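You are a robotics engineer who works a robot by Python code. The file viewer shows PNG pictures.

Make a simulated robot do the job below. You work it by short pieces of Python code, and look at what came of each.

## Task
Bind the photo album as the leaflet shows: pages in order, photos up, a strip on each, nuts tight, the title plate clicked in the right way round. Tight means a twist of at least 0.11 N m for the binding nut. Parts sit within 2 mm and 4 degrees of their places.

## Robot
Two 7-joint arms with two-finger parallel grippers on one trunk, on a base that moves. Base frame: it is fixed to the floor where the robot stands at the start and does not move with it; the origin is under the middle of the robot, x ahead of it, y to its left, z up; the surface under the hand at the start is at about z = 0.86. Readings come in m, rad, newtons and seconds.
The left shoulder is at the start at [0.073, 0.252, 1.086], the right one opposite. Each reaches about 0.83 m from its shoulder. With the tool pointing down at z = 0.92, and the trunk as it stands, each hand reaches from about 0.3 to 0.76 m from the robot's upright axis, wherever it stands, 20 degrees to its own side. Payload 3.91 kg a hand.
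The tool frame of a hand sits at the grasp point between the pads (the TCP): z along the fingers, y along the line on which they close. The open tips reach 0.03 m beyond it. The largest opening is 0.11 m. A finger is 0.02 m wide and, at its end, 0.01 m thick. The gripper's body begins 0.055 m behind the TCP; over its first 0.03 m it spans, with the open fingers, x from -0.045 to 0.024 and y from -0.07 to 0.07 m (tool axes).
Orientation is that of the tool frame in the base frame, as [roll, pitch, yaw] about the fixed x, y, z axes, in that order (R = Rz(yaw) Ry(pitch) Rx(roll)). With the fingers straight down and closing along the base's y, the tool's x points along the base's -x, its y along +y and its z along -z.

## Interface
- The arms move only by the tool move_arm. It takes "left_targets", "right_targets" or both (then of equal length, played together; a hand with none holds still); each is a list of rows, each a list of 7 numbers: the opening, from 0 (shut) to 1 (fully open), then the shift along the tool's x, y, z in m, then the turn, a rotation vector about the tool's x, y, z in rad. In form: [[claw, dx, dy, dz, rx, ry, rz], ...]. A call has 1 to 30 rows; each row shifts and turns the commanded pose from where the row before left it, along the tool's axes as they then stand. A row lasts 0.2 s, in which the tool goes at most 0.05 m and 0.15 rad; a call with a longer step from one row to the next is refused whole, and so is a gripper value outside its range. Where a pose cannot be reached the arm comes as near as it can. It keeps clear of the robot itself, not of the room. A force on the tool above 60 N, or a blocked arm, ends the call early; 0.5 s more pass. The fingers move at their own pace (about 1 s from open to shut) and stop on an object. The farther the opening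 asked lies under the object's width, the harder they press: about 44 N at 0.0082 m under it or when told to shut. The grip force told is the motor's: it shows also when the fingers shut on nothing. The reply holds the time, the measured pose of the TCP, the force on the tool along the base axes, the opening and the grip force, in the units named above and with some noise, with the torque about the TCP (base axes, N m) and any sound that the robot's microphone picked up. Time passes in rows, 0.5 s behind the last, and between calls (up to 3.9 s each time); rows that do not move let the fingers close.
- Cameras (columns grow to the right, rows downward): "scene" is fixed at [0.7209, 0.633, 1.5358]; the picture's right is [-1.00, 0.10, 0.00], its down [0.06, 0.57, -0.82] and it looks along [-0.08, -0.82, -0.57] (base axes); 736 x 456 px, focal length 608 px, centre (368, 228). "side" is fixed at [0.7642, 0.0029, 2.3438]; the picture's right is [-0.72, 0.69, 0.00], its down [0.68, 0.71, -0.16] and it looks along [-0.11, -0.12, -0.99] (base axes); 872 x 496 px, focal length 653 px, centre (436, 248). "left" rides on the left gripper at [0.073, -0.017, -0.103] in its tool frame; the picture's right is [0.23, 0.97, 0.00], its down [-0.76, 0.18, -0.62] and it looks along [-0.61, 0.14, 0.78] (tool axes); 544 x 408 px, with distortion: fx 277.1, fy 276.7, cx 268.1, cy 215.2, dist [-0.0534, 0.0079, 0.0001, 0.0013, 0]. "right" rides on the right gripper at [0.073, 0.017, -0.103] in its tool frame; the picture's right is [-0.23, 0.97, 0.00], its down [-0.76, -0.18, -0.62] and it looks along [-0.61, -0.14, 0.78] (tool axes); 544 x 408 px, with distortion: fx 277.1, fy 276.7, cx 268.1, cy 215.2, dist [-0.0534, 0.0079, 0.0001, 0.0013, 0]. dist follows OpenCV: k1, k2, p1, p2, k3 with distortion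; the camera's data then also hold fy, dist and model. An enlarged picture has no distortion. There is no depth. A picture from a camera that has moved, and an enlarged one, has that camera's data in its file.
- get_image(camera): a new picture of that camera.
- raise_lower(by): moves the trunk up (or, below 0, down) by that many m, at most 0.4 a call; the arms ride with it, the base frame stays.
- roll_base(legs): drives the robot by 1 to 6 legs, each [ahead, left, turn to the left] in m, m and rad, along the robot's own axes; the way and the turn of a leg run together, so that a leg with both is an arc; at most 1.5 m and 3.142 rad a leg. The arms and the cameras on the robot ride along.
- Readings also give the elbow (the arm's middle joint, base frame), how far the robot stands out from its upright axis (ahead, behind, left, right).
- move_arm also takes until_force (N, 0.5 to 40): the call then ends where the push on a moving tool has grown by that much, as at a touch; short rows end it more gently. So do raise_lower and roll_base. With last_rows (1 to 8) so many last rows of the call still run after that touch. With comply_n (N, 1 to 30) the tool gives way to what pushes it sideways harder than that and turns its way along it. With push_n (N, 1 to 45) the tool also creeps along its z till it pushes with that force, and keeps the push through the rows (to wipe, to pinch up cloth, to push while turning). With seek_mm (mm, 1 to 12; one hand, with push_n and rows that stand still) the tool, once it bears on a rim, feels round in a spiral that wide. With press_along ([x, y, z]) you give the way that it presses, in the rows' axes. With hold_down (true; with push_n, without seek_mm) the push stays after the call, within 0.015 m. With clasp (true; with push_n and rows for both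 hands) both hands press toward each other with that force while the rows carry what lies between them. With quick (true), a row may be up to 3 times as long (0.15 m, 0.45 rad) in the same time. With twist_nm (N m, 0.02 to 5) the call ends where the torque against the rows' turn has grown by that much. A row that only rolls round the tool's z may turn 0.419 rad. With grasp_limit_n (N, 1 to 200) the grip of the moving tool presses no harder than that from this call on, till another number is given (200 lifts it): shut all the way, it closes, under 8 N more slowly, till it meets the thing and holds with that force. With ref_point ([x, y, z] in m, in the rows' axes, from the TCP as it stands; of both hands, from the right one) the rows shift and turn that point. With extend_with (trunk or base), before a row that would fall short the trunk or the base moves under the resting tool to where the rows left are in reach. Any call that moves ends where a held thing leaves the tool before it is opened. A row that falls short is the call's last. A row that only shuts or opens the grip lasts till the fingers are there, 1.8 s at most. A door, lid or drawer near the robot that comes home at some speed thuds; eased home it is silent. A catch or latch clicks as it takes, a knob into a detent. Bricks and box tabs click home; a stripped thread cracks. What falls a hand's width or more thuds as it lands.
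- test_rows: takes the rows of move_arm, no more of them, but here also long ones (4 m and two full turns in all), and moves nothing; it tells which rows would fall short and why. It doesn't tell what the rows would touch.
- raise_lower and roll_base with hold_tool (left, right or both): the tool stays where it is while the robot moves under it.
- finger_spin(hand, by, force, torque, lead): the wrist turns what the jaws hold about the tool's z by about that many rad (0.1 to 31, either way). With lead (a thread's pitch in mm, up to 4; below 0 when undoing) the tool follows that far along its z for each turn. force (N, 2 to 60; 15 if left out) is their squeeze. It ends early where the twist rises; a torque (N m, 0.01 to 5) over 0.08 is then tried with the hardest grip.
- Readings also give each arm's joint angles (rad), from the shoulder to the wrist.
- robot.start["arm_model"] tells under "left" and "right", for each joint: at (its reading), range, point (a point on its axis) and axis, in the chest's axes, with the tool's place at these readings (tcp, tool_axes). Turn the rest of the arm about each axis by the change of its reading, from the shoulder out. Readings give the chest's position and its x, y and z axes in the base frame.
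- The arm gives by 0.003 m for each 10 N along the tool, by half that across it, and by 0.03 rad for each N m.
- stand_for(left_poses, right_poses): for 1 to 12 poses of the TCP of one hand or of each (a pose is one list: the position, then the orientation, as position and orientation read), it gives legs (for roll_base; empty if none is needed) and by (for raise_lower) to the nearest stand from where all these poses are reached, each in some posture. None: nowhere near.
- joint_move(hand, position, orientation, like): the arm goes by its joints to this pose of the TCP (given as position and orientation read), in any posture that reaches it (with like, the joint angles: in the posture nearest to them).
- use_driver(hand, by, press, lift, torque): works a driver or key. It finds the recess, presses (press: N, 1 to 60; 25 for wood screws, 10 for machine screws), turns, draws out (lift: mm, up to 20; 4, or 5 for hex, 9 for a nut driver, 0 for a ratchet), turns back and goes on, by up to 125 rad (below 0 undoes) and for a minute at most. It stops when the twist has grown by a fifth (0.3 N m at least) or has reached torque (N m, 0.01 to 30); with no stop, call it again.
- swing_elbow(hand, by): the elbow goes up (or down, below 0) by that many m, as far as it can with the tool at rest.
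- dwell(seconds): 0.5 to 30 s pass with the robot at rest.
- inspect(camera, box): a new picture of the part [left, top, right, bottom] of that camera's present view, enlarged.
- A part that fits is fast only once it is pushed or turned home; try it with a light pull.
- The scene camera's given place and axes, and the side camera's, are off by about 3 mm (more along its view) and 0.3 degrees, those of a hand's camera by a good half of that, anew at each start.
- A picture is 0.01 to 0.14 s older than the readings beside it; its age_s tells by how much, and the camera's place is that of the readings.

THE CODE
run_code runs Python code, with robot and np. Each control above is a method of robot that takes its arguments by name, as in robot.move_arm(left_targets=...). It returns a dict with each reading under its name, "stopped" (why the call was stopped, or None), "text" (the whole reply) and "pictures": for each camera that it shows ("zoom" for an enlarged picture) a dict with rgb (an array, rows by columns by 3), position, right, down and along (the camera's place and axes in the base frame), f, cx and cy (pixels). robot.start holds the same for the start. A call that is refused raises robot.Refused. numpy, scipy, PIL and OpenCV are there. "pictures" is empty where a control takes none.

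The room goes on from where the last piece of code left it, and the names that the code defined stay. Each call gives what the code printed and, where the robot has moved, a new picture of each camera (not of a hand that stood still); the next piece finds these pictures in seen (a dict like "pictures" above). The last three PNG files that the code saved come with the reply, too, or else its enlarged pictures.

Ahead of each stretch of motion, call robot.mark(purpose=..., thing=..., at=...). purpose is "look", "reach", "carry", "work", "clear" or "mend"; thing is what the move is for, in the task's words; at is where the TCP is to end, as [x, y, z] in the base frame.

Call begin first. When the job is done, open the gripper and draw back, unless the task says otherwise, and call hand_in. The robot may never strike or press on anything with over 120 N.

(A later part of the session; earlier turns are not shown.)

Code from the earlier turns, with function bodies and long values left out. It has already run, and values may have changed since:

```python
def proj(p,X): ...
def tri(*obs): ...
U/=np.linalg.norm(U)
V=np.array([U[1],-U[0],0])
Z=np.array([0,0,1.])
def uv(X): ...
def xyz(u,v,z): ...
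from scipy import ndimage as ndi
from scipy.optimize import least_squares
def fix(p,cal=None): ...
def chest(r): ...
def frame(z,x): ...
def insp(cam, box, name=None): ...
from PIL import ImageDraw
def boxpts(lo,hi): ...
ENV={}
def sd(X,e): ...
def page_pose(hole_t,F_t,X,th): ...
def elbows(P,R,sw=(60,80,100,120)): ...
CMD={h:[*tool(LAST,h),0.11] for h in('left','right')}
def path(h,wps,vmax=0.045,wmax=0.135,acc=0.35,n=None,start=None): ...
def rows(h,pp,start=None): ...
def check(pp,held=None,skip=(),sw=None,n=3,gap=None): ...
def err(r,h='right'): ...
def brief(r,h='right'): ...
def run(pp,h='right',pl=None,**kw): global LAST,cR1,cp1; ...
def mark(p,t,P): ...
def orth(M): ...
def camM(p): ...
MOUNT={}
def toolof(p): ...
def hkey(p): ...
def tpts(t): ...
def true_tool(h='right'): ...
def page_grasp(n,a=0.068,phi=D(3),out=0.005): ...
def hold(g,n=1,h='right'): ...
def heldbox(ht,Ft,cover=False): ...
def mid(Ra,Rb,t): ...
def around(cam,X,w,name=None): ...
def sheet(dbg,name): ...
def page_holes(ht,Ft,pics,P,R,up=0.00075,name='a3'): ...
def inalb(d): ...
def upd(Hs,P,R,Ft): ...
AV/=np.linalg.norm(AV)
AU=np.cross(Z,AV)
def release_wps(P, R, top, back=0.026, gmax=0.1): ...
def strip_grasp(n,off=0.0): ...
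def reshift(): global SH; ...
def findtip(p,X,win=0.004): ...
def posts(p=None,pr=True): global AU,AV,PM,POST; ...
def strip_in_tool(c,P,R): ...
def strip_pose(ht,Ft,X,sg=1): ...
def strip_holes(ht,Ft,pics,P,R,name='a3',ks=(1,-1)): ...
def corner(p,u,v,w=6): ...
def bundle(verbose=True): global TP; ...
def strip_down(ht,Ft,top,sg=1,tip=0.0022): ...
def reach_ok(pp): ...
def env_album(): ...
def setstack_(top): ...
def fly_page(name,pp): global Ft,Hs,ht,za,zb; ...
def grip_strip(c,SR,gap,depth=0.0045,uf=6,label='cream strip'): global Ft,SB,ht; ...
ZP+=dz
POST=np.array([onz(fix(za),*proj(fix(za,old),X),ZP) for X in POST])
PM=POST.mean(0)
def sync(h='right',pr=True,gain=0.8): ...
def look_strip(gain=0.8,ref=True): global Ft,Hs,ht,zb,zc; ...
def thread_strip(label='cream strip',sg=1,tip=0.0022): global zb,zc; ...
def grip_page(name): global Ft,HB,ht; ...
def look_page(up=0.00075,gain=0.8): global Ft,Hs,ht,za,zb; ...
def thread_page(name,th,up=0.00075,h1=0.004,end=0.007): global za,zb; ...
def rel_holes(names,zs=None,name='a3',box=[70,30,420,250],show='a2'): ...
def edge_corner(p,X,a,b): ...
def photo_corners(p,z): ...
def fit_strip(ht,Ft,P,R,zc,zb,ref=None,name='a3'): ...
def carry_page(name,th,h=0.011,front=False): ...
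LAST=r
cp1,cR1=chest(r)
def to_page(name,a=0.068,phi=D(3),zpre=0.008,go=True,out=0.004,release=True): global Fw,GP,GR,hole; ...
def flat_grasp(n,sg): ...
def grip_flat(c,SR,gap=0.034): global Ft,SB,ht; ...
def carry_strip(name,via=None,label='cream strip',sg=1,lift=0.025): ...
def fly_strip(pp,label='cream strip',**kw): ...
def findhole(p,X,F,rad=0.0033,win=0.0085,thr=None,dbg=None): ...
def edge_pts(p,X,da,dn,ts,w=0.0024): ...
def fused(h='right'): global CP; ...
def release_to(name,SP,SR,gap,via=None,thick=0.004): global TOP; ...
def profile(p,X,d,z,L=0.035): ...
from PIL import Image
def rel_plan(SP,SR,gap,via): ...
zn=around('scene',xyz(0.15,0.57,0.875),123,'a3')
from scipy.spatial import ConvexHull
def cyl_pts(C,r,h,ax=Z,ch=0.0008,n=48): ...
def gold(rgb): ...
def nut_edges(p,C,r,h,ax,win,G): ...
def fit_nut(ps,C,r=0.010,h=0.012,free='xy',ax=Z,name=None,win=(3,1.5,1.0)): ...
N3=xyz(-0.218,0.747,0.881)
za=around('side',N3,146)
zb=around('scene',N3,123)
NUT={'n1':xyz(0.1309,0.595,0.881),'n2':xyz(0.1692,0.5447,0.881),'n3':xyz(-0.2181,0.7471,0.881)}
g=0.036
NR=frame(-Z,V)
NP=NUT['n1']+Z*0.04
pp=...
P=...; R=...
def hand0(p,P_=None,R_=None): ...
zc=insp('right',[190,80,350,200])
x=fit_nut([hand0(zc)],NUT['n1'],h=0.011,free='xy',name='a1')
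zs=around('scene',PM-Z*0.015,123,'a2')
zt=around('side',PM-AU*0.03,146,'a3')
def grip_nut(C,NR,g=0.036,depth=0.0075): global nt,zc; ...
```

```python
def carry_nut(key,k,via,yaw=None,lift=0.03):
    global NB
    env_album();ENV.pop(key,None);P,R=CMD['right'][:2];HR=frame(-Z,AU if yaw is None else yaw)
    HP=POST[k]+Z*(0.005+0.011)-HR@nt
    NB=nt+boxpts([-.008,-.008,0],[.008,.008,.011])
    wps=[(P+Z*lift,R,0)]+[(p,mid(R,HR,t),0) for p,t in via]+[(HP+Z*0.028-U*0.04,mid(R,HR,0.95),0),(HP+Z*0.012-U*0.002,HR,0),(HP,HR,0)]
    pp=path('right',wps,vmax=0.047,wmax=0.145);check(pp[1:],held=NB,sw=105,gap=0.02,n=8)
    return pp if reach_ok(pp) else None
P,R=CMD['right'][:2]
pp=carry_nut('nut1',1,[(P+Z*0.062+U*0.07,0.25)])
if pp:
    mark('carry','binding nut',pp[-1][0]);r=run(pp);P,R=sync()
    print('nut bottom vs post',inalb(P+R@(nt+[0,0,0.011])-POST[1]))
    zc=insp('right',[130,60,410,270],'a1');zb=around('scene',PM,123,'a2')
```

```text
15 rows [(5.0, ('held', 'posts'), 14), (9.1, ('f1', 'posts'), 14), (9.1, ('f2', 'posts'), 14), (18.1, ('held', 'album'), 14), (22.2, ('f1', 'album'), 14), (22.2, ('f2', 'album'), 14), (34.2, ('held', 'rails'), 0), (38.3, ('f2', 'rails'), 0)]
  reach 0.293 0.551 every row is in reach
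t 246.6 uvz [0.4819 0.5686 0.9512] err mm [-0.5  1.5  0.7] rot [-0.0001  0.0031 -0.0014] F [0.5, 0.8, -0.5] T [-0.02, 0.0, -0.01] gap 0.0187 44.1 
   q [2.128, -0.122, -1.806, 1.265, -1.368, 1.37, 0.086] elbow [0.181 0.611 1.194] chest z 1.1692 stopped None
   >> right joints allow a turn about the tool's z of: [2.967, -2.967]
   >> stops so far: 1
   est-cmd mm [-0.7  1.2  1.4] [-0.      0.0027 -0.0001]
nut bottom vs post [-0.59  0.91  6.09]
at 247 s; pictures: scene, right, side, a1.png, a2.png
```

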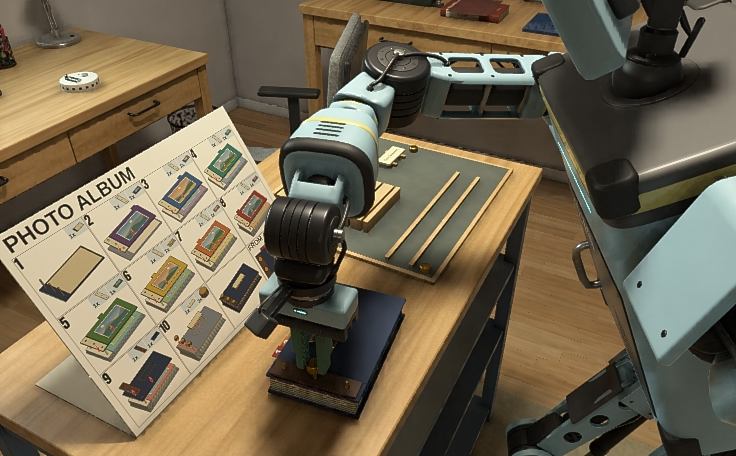

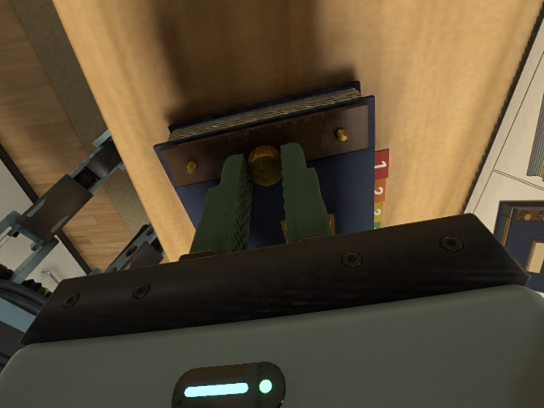

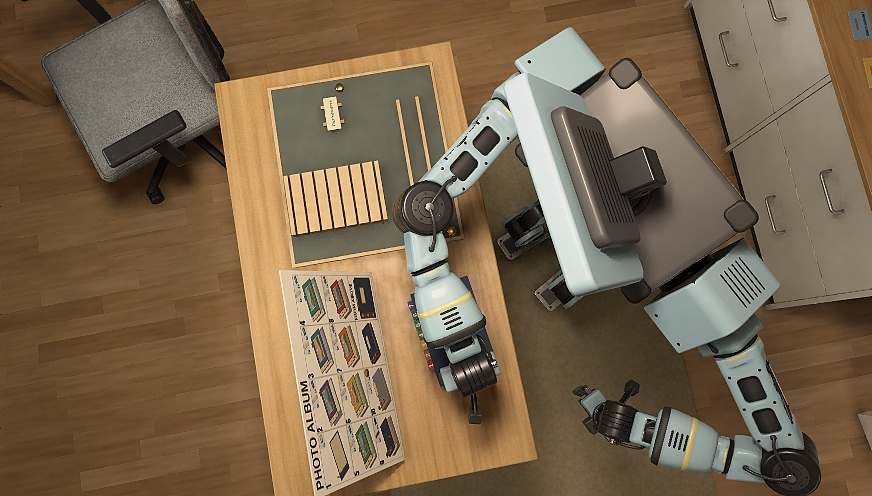

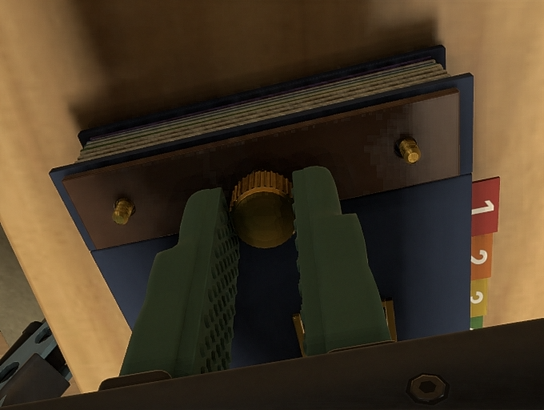

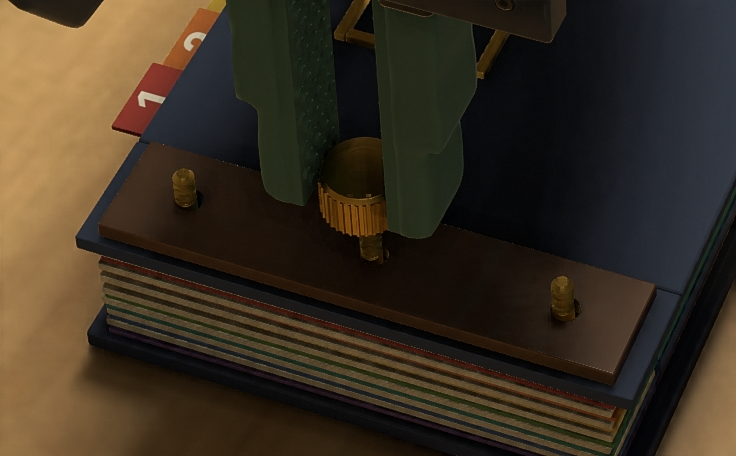

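```python
def crop_ov(p,X,mm,pts,size=400):
    c=proj(p,X);s=np.linalg.norm(proj(p,X+np.array(p['right'])*0.001)-c);R_=mm*s;k=size/(2*R_)
    im=Image.fromarray(np.clip(255*(p['rgb']/255.)**0.65,0,255).astype(np.uint8)).transform((size,size),Image.EXTENT,(c[0]-R_,c[1]-R_,c[0]+R_,c[1]+R_),Image.BICUBIC);d=ImageDraw.Draw(im)
    for q in (proj(p,pts)-c+R_)*k:d.ellipse([q[0]-1,q[1]-1,q[0]+1,q[1]+1],fill=(0,255,255))
    return np.array(im)
def ring(C,r,n=24):
    a=np.linspace(0,2*np.pi,n,endpoint=False);return C+r*(np.outer(np.cos(a),AU)+np.outer(np.sin(a),AV))
def look_nut(k,others):
    global zb
    P,R=CMD['right'][:2];C=P+R@nt;zb=around('scene',PM,123);q=fix(zb)
    A=[crop_ov(q,C-Z*0.008,18,np.vstack([ring(C,0.0092),ring(C-Z*0.0102,0.01)]),500)]
    A+=[crop_ov(q,POST[others[0]],18,ring(POST[others[0]],0.0015,10),500)]
    Image.fromarray(np.hstack(A)).save('a1.png');B=[]
    for j in others:
        p0=hand0(dict(robot.get_image(camera='right')['pictures']['right'],cam='right'));c=proj(p0,POST[j])
        z=hand0(insp('right',[c[0]-46,c[1]-34.5,c[0]+46,c[1]+34.5]));B.append(crop_ov(z,POST[j],6,ring(POST[j],0.0015,12)))
    z=hand0(insp('right',[220,130,312,199]));B.append(crop_ov(z,C,14,np.vstack([ring(C,0.0092),ring(C-Z*0.0102,0.01)])))
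    Image.fromarray(np.hstack(B)).save('a2.png')
look_nut(1,[2,0])
```

```text
at 247 s; pictures: a1.png, a2.png
```

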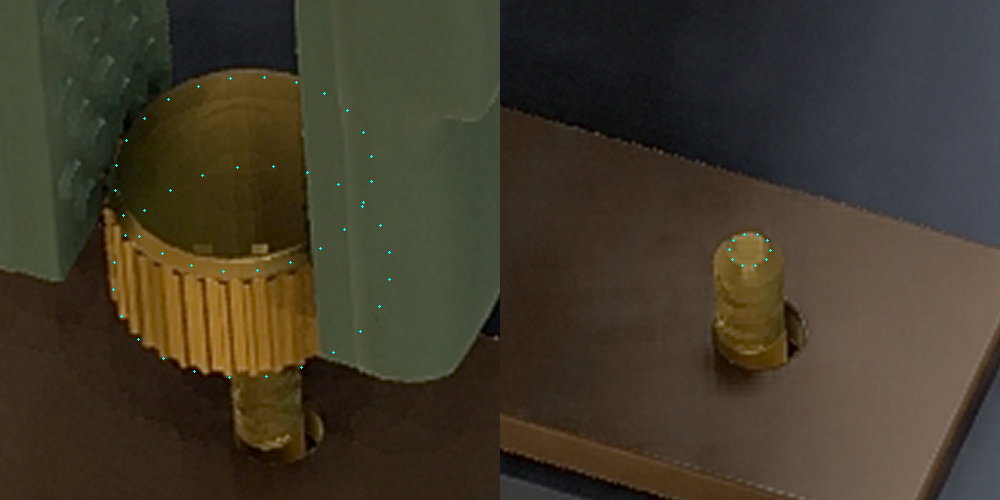

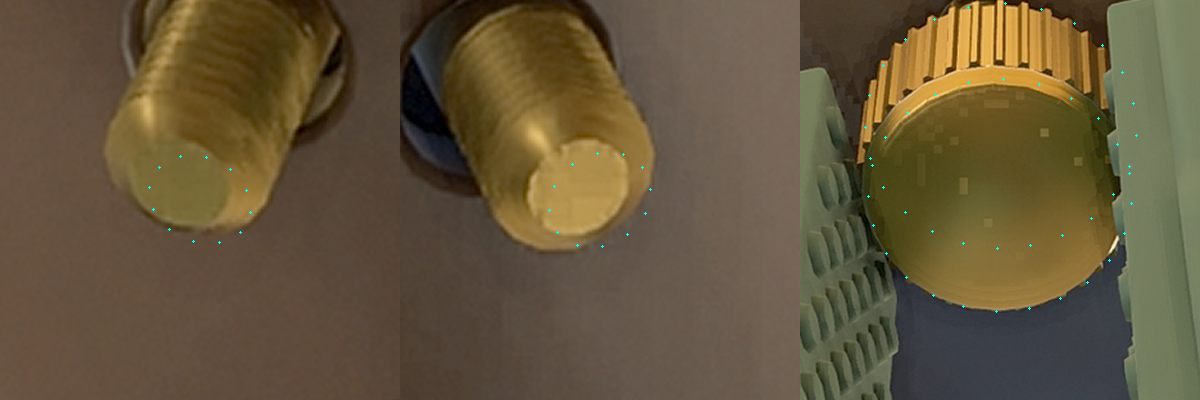

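```python
def nut_down(k,off,gain=0.7,uf=3):
    P,R=CMD['right'][:2];d=-(AU*off[0]+AV*off[1])*0.001*gain;R2=frame(-Z,R[:,0]-Z*R[2,0])
    P2=P+R@(nt+[0,0,.011])-R2@(nt+[0,0,.011])+d;h=(P+R@(nt+[0,0,.011]))[2]-ZP
    pp=path('right',[(P2-Z*(h-0.002),R2,0),(P2-Z*(h+0.006),R2,0)],vmax=0.003,acc=0.6)
    mark('carry','binding nut',pp[-1][0]);r=run(pp,until_force=uf);P,R=sync(gain=1)
    print('nut bottom vs post',inalb(P+R@(nt+[0,0,0.011])-POST[k]));return r
r=nut_down(1,(-1.0,1.4))
look_nut(1,[2,0])
```

```text
t 248.5 uvz [0.483  0.5671 0.9405] err mm [0.5 0.2 1. ] rot [ 0.0006 -0.0001 -0.0013] F [0.0, -1.9, -1.2] T [-0.03, 0.06, 0.04] gap 0.0187 44.5 
   q [2.108, -0.131, -1.819, 1.255, -1.381, 1.358, 0.087] elbow [0.182 0.609 1.189] chest z 1.1692 stopped stopped in row 5 (right hand): the force on the tool changed by as much as was asked; the commanded pose now lies on the row's line, as far along as the tool got
   >> right joints allow a turn about the tool's z of: [2.967, -2.967]
   >> stops so far: 1
   >> stopped in row 5 (right hand): the force on the tool changed by as much as was asked; the commanded pose now lies on the row's line, as far along as the tool got
   est-cmd mm [0.6 0.1 1.4] [ 0.      0.0008 -0.0002]
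nut bottom vs post [ 0.71  0.13 -4.61]
at 249 s; pictures: scene, right, side, a1.png, a2.png
```

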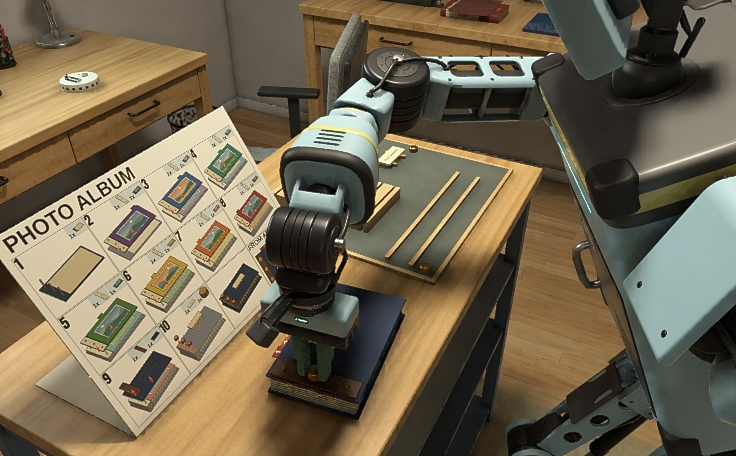

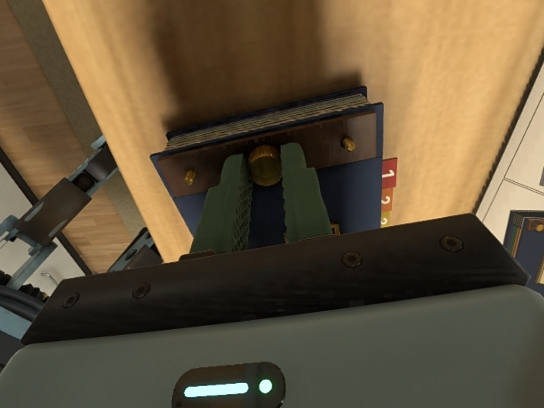

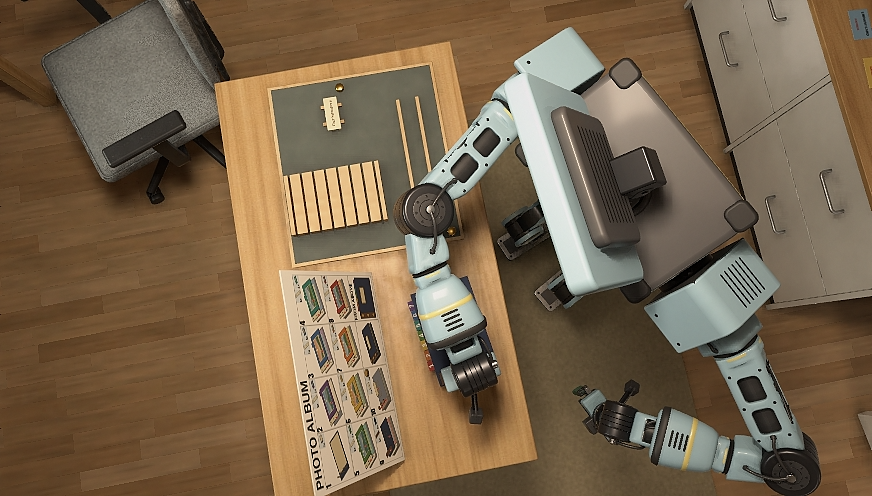

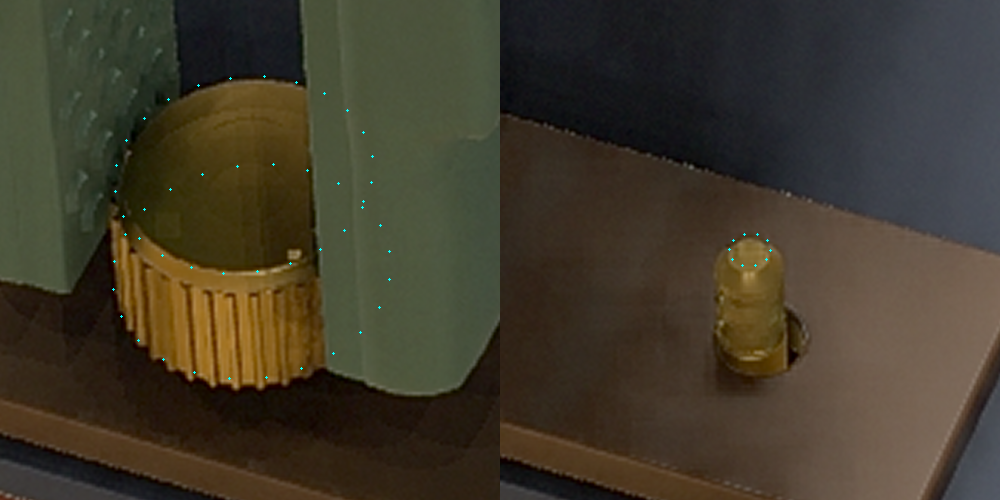

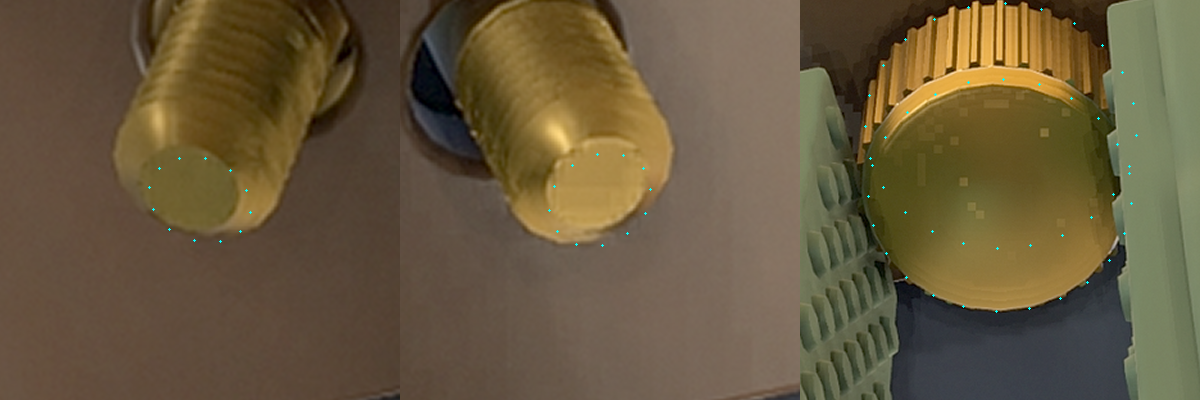

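```python
def after(r,g=None,gain=1):
    global LAST,cp1,cR1
    LAST=r;cp1,cR1=chest(r);brief(r,'right');P,R=fused('right');CMD['right']=[P,R,CMD['right'][2] if g is None else g];return P,R
def turn(steps,**kw):
    r=robot.move_arm(right_targets=[[0,0,0,0,0,0,s] for s in steps],**kw);P,R=after(r);return r
P,R=CMD['right'][:2];z0=P[2]
mark('work','binding nut',P-Z*0.001)
r=turn([0,0.2,0.35,0.4,0.4,0.4,0.4,0.35,0.2],push_n=4,twist_nm=0.1)
P,R=CMD['right'][:2];print(r['text']);print('nut bottom vs post',inalb(P+R@(nt+[0,0,0.011])-POST[1]))
zb=around('scene',PM,123,'a2');zc=insp('right',[130,60,410,270],'a1')
```

```text
t 251.1 uvz [0.4828 0.5672 0.9401] err mm [-0.3  0.2 -0.8] rot [ 0.0078 -0.002  -2.7021] F [0.2, -1.9, 3.1] T [-0.12, 0.05, 0.03] gap 0.0187 43.6 
   q [2.206, -0.162, -1.955, 1.257, -1.23, 1.248, 2.759] elbow [0.189 0.598 1.212] chest z 1.1692 stopped None
   >> right joints allow a turn about the tool's z of: [0.175, -5.76]
   >> stops so far: 1
t: 251.1
left_position: [0.594, 0.3609, 0.7964]
left_orientation: [3.141, 0.003, 3.0]
left_wrist_force: [0.3, -0.5, -0.3]
left_torque: [-0.03, 0.02, 0.02]
left_finger_gap: 0.1102
left_grasp_force: 0.1
left_joint angles: [0.829, 1.433, -1.009, 2.316, 1.042, -1.236, 0.932]
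left_elbow: [0.4319, 0.5999, 1.0985]
right_position: [0.7405, 0.0805, 0.9401]
right_orientation: [-3.141, 0.005, -1.578]
right_wrist_force: [0.2, -1.9, 3.1]
right_torque: [-0.12, 0.05, 0.03]
right_finger_gap: 0.0187
right_grasp_force: 43.6
right_joint angles: [2.206, -0.162, -1.955, 1.257, -1.23, 1.248, 2.759]
right_elbow: [0.6012, -0.1795, 1.2123]
right joints allow a turn about the tool's z of: [0.175, -5.76]
trunk travel left (down, up): [-0.422, 0.093]
robot x, y, heading: [0.2515, 0.0375, -0.147]
stands out: [0.535, 0.282, 0.649, 0.315]
chest position: [0.2907, 0.0356, 1.1692]
chest axes: [[0.9011, -0.1293, -0.4138], [0.1421, 0.9899, 0.0002], [0.4096, -0.059, 0.9103]]
stops so far: 1
nut bottom vs post [ 0.27 -0.44 -4.69]
at 251 s; pictures: scene, right, side, a2.png, a1.png
```

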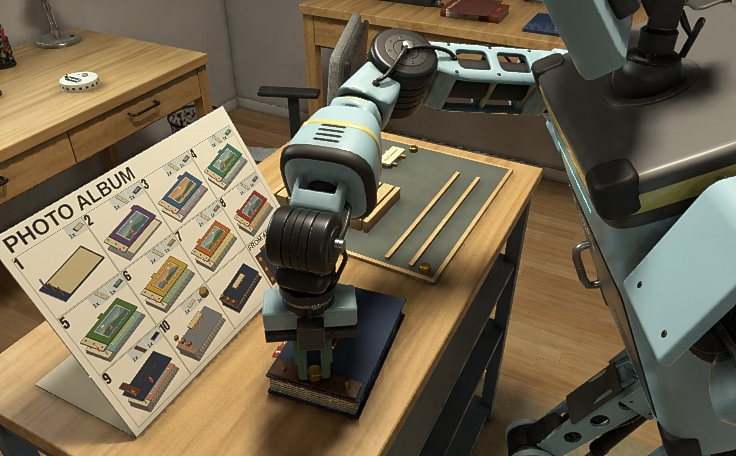

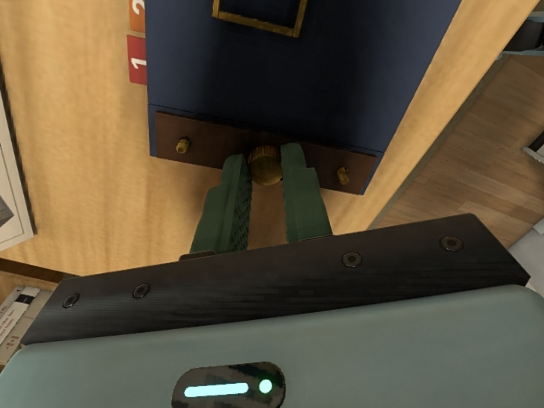

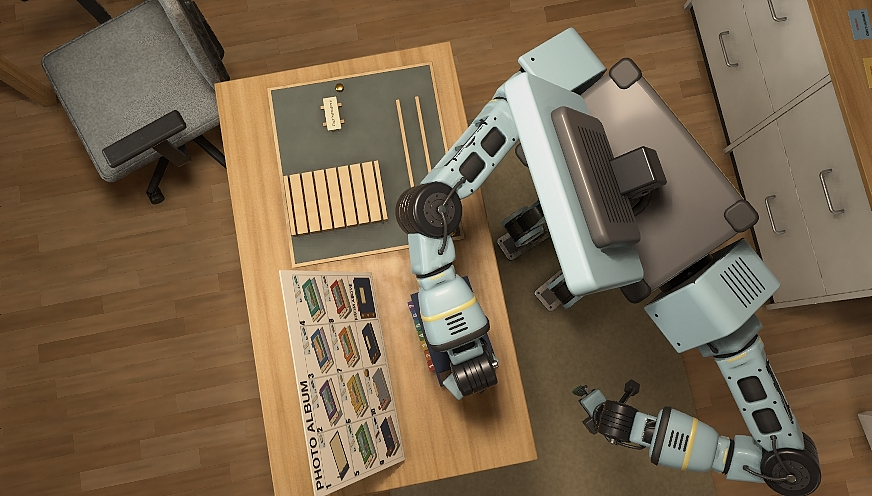

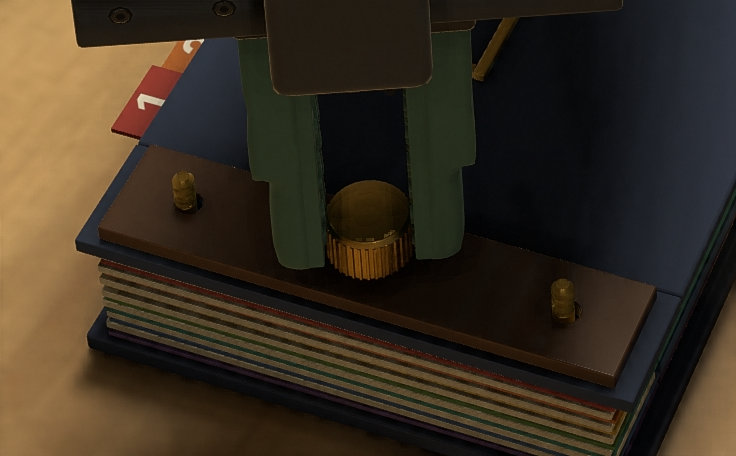

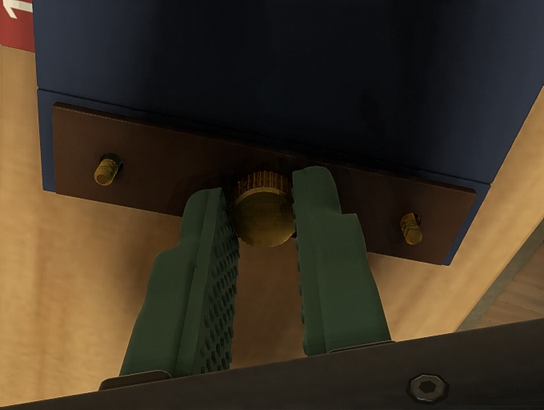

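```python
for a,b in zip([(289.5,341),(611,233),(635,304),(313,413)],[(146,99),(647,239),(606,327),(95,181)]):
    X,e=tri((fix(zt),*a),(fix(zs),*b));print(uv(X),np.round(e,4),inalb(X-PM))
q=fix(zb);P,R=CMD['right'][:2];C=P+R@nt
Image.fromarray(np.hstack([crop_ov(q,C-Z*0.008,16,np.vstack([ring(C,0.0092),ring(C-Z*0.0102,0.01)]),600),crop_ov(q,POST[2],16,ring(POST[2],0.0015,10),600)])).save('a1.png');print(uv(C))
```

```text
[0.4783 0.6304 0.9018] [0.0005 0.0005] [-13.79  61.88  -9.56]
[0.4598 0.5073 0.9022] [0.0001 0.0001] [-13.64 -62.53  -9.22]
[0.4863 0.5033 0.9029] [0.0004 0.0004] [ 13.13 -62.6   -8.5 ]
[0.5049 0.6261 0.9023] [0.0001 0.0001] [13.08 61.62 -9.12]
[0.4828 0.5667 0.9177]
at 251 s; pictures: a1.png
```

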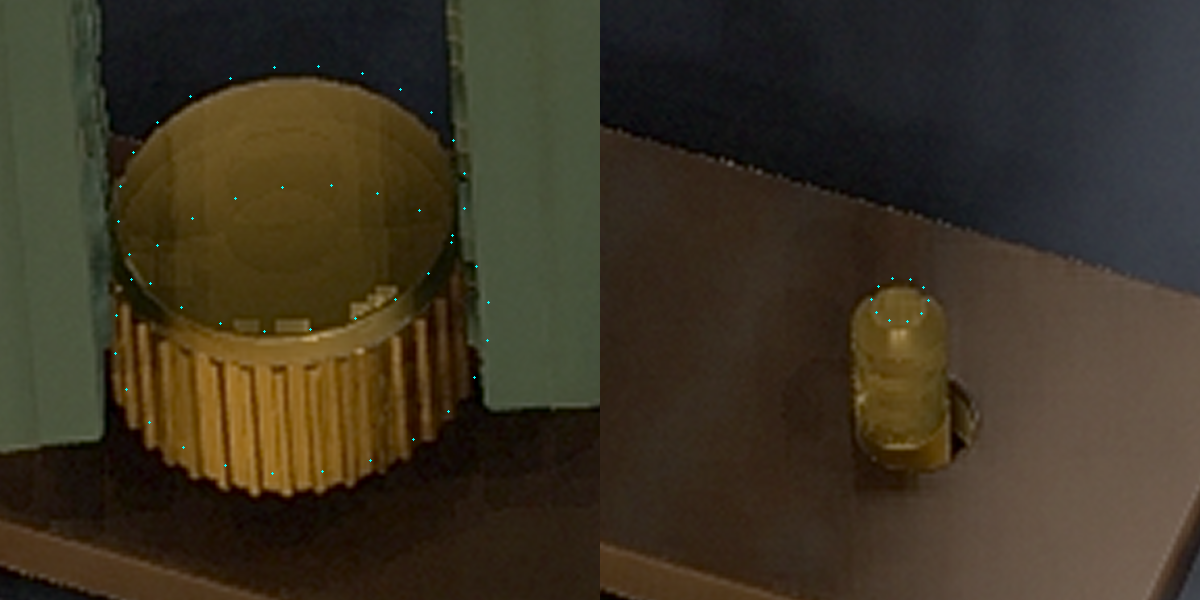

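```python
mark('work','binding nut',P-Z*0.0016)
r=robot.finger_spin(hand='right',by=12.5,force=15,lead=0.8)
print(r['text']);P,R=after(r,g=r['right_finger_gap'])
zb=around('scene',PM,123,'a2');zc=insp('right',[130,60,410,270],'a3');q=fix(zb)
Image.fromarray(np.hstack([crop_ov(q,C-Z*0.008,16,np.vstack([ring(C,0.0092),ring(C-Z*0.0102,0.01)]),600),crop_ov(q,POST[2],16,ring(POST[2],0.0015,10),600)])).save('a1.png')
```

```text
t: 302.5
left_position: [0.5941, 0.3611, 0.7963]
left_orientation: [3.141, 0.002, 3.0]
left_wrist_force: [0.7, -0.7, 0.2]
left_mean force: [0.07, -0.12, 0.28]
left_torque: [-0.01, 0.01, -0.04]
left_finger_gap: 0.1102
left_grasp_force: 0.1
left_joint angles: [0.829, 1.433, -1.009, 2.316, 1.042, -1.236, 0.932]
left_elbow: [0.4319, 0.5999, 1.0985]
right_position: [0.7405, 0.0805, 0.9387]
right_orientation: [-3.127, 0.003, 1.617]
right_wrist_force: [0.4, 0.6, -1.2]
right_mean force: [-0.08, -0.17, -0.06]
right_torque: [0.04, -0.03, -0.01]
right_finger_gap: 0.0311
right_grasp_force: 0.0
right_joint angles: [1.974, -0.117, -1.641, 1.239, -1.559, 1.508, -0.403]
right_elbow: [0.6054, -0.1944, 1.152]
trunk travel left (down, up): [-0.422, 0.093]
robot x, y, heading: [0.2515, 0.0375, -0.147]
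stands out: [0.537, 0.281, 0.649, 0.313]
chest position: [0.291, 0.0357, 1.1692]
chest axes: [[0.901, -0.1293, -0.414], [0.1421, 0.9899, 0.0], [0.4098, -0.0588, 0.9103]]
stops so far: 1
fingers rolled: 12.497
strokes: 6
t 302.5 uvz [0.4828 0.5672 0.9387] err mm [-0.3  0.5 -2.1] rot [-0.0103 -0.0186 -3.0889] F [0.4, 0.6, -1.2] T [0.04, -0.03, -0.01] gap 0.0311 0.0 
   q [1.974, -0.117, -1.641, 1.239, -1.559, 1.508, -0.403] elbow [0.179 0.61  1.152] chest z 1.1692 stopped None
   >> stops so far: 1
   >> fingers rolled: 12.497
   >> strokes: 6
at 303 s; pictures: scene, right, side, a2.png, a3.png, a1.png
```

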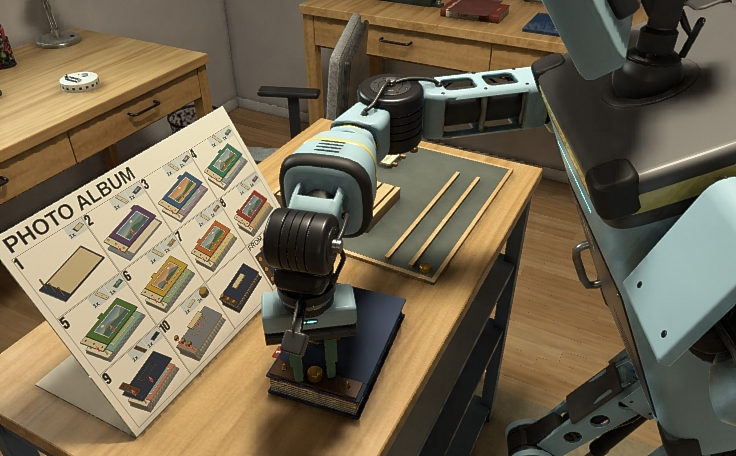

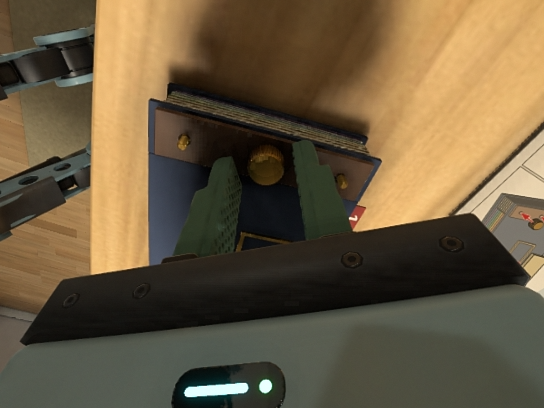

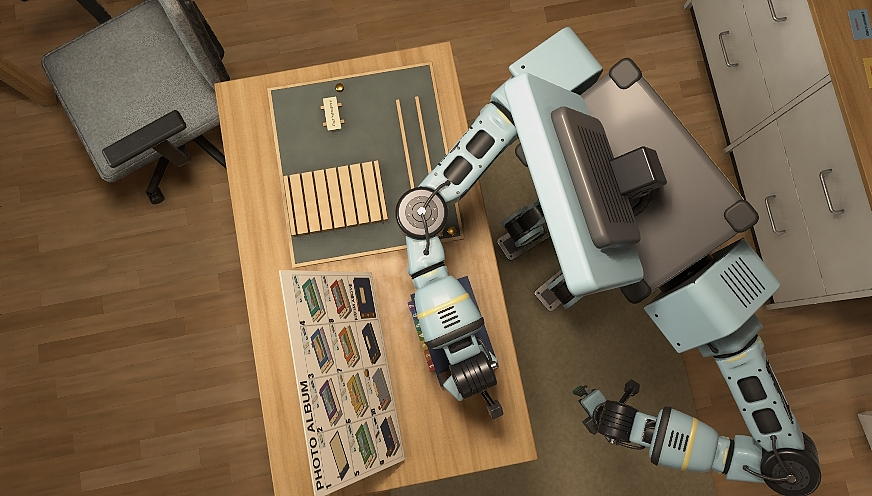

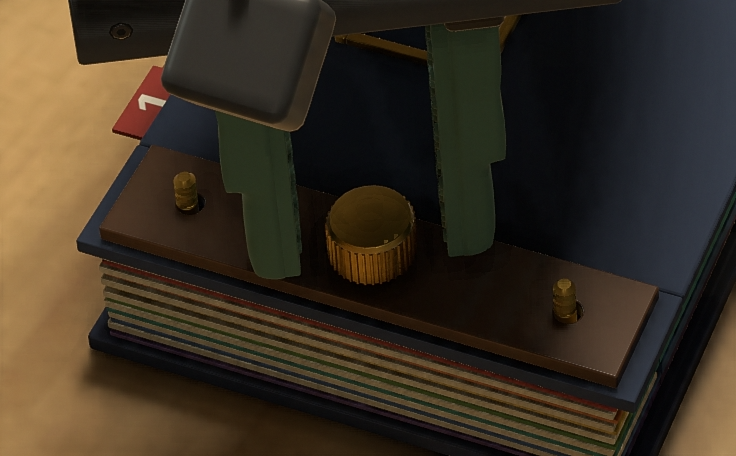

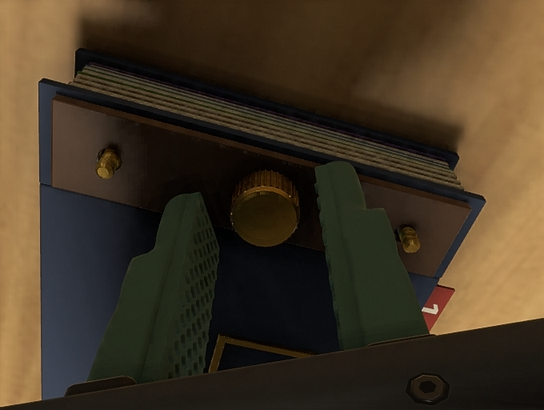

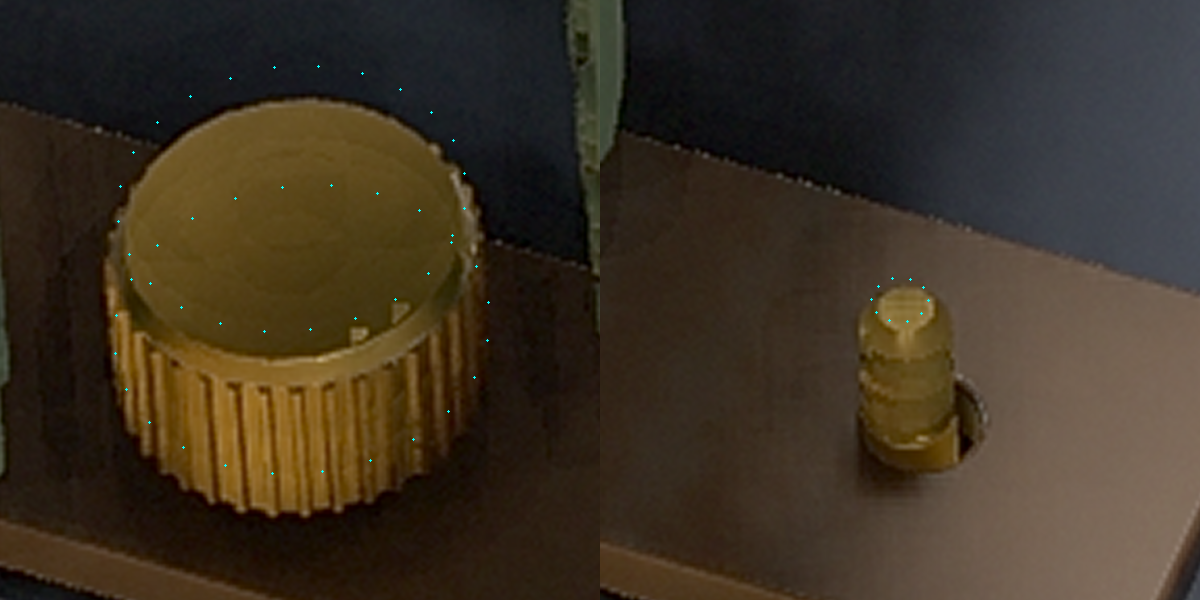

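```python
mark('work','binding nut',P-Z*0.0017)
r=robot.finger_spin(hand='right',by=20,force=15,lead=0.8)
P,R=after(r,g=r['right_finger_gap']);print(r['text'][-500:])
zb=around('scene',PM,123,'a2');zc=insp('right',[130,60,410,270],'a3');q=fix(zb)
Image.fromarray(np.hstack([crop_ov(q,C-Z*0.008,16,np.vstack([ring(C,0.0092),ring(C-Z*0.0102,0.01)]),600),crop_ov(q,POST[2],16,ring(POST[2],0.0015,10),600)])).save('a1.png')
```

```text
t 351.1 uvz [0.4839 0.5665 0.9373] err mm [ 0.5 -0.7 -1.8] rot [-0.0141  0.0016 -0.735 ] F [1.0, 1.4, 0.2] T [-0.04, 0.03, 0.02] gap 0.0307 0.1 
   q [1.943, -0.115, -1.6, 1.244, -1.611, 1.536, 0.335] elbow [0.179 0.611 1.141] chest z 1.1692 stopped it turns too hard, or the strokes slip, at about 0.40 N m
   >> stops so far: 1
   >> fingers rolled: 10.175
   >> strokes: 7
   >> stopped: it turns too hard, or the strokes slip, at about 0.40 N m
_force: 0.1
right_joint angles: [1.943, -0.115, -1.6, 1.244, -1.611, 1.536, 0.335]
right_elbow: [0.6063, -0.1953, 1.1407]
trunk travel left (down, up): [-0.422, 0.093]
robot x, y, heading: [0.2515, 0.0375, -0.147]
stands out: [0.556, 0.281, 0.649, 0.313]
chest position: [0.291, 0.0357, 1.1692]
chest axes: [[0.901, -0.1293, -0.414], [0.1421, 0.9899, 0.0], [0.4098, -0.0588, 0.9103]]
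stops so far: 1
fingers rolled: 10.175
strokes: 7
stopped: it turns too hard, or the strokes slip, at about 0.40 N m
at 351 s; pictures: scene, right, side, a2.png, a3.png, a1.png
```

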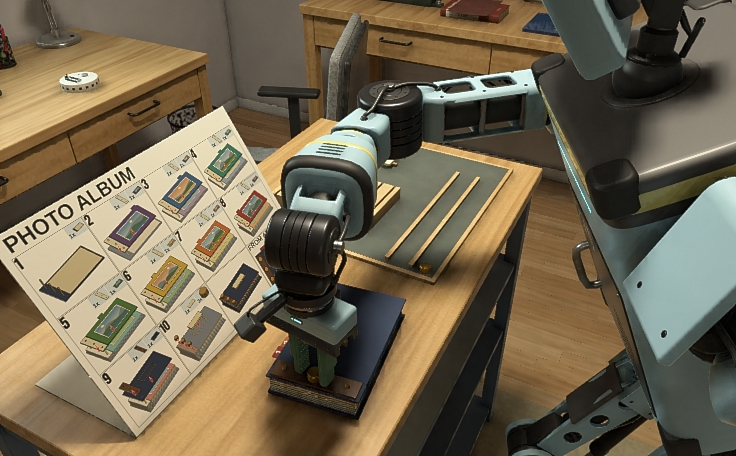

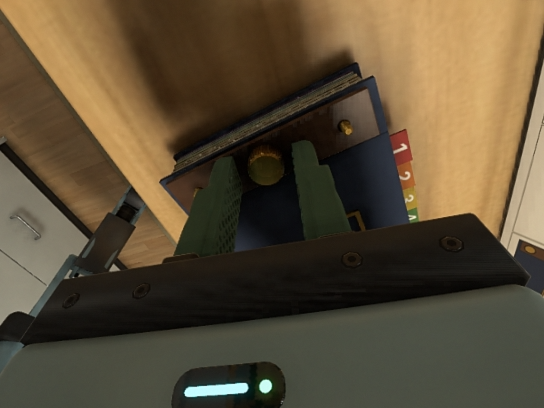

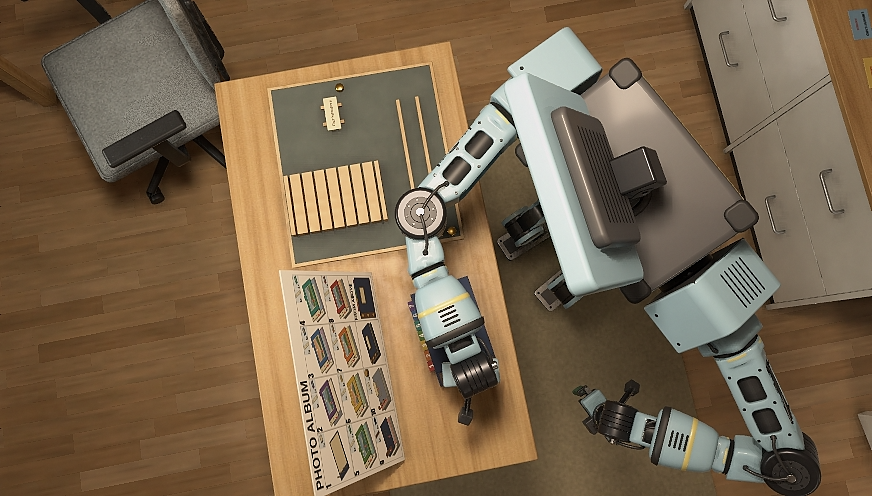

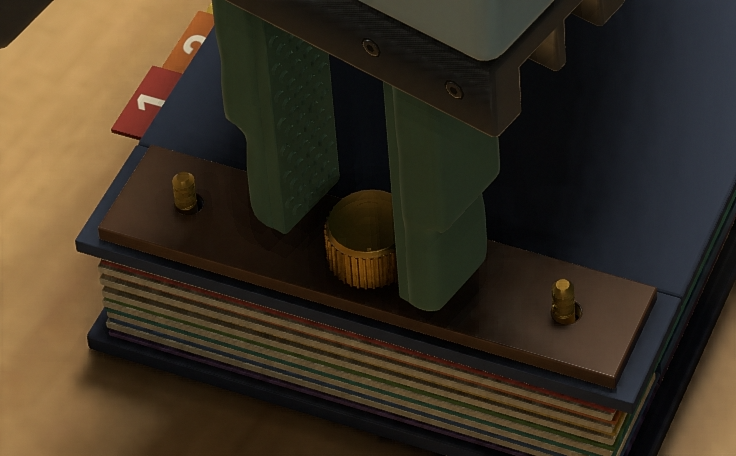

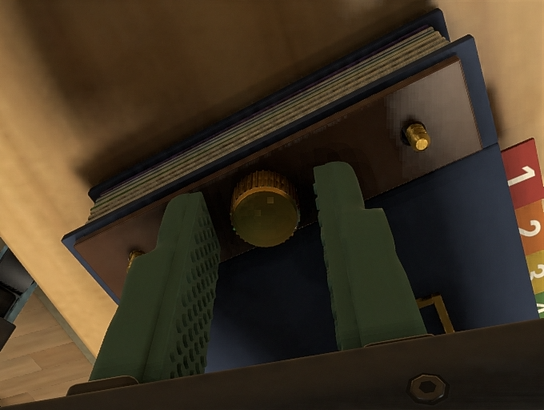

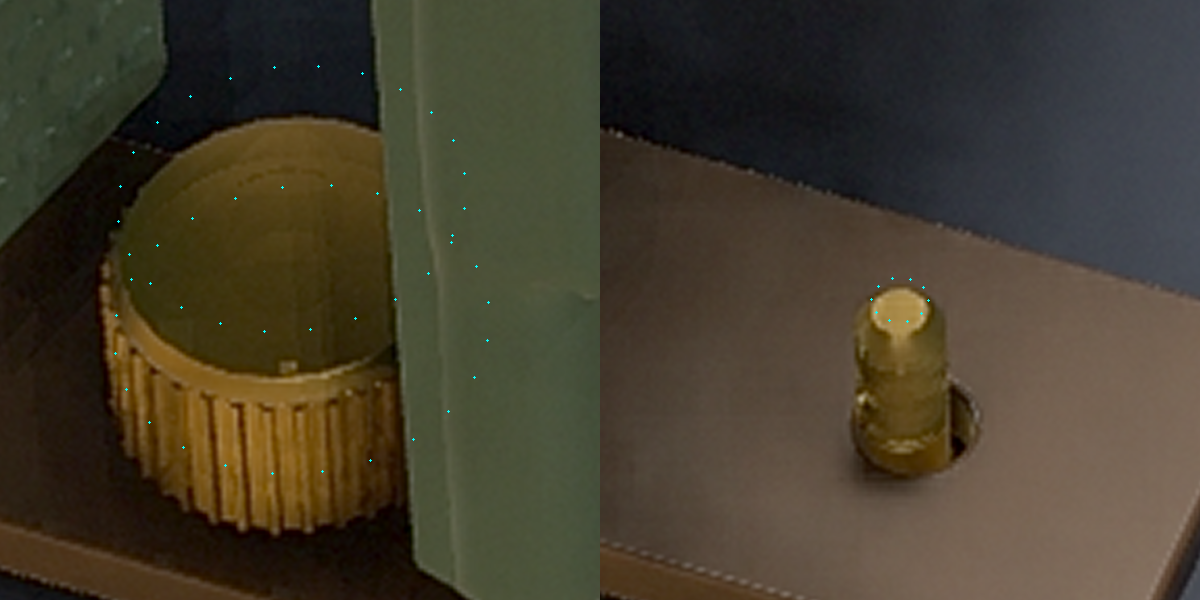

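```python
print(r['text']);print({k:v for k,v in r.items() if k not in('text','pictures')}.keys())
zc=insp('right',[220,125,312,194]);Image.fromarray(np.clip(255*(zc['rgb']/255.)**0.6,0,255).astype(np.uint8)).resize((1088,816),Image.BICUBIC).save('a1.png')
zc=insp('right',[180,50,400,215]);Image.fromarray(np.clip(255*(zc['rgb']/255.)**0.6,0,255).astype(np.uint8)).resize((1088,816),Image.BICUBIC).save('a2.png')
```

```text
t: 351.1
left_position: [0.5941, 0.361, 0.7963]
left_orientation: [3.141, 0.002, 3.0]
left_wrist_force: [0.2, -0.6, -0.6]
left_mean force: [-0.32, 0.21, -0.11]
left_torque: [0.0, 0.02, 0.02]
left_finger_gap: 0.1102
left_grasp_force: 0.1
left_joint angles: [0.829, 1.433, -1.009, 2.316, 1.042, -1.236, 0.932]
left_elbow: [0.4319, 0.5999, 1.0985]
right_position: [0.7405, 0.0818, 0.9373]
right_orientation: [-3.141, 0.005, 0.883]
right_wrist_force: [1.0, 1.4, 0.2]
right_mean force: [-0.32, -0.06, 0.22]
right_torque: [-0.04, 0.03, 0.02]
right_finger_gap: 0.0307
right_grasp_force: 0.1
right_joint angles: [1.943, -0.115, -1.6, 1.244, -1.611, 1.536, 0.335]
right_elbow: [0.6063, -0.1953, 1.1407]
trunk travel left (down, up): [-0.422, 0.093]
robot x, y, heading: [0.2515, 0.0375, -0.147]
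stands out: [0.556, 0.281, 0.649, 0.313]
chest position: [0.291, 0.0357, 1.1692]
chest axes: [[0.901, -0.1293, -0.414], [0.1421, 0.9899, 0.0], [0.4098, -0.0588, 0.9103]]
stops so far: 1
fingers rolled: 10.175
strokes: 7
stopped: it turns too hard, or the strokes slip, at about 0.40 N m
dict_keys(['stopped', 't', 'left_position', 'left_orientation', 'left_wrist_force', 'left_mean force', 'left_torque', 'left_finger_gap', 'left_grasp_force', 'left_joint angles', 'left_elbow', 'right_position', 'right_orientation', 'right_wrist_force', 'right_mean force', 'right_torque', 'right_finger_gap', 'right_grasp_force', 'right_joint angles', 'right_elbow', 'trunk travel left (down, up)', 'robot x, y, heading', 'stands out', 'chest position', 'chest axes', 'stops so far', 'fingers rolled', 'strokes'])
at 351 s; pictures: a1.png, a2.png
```

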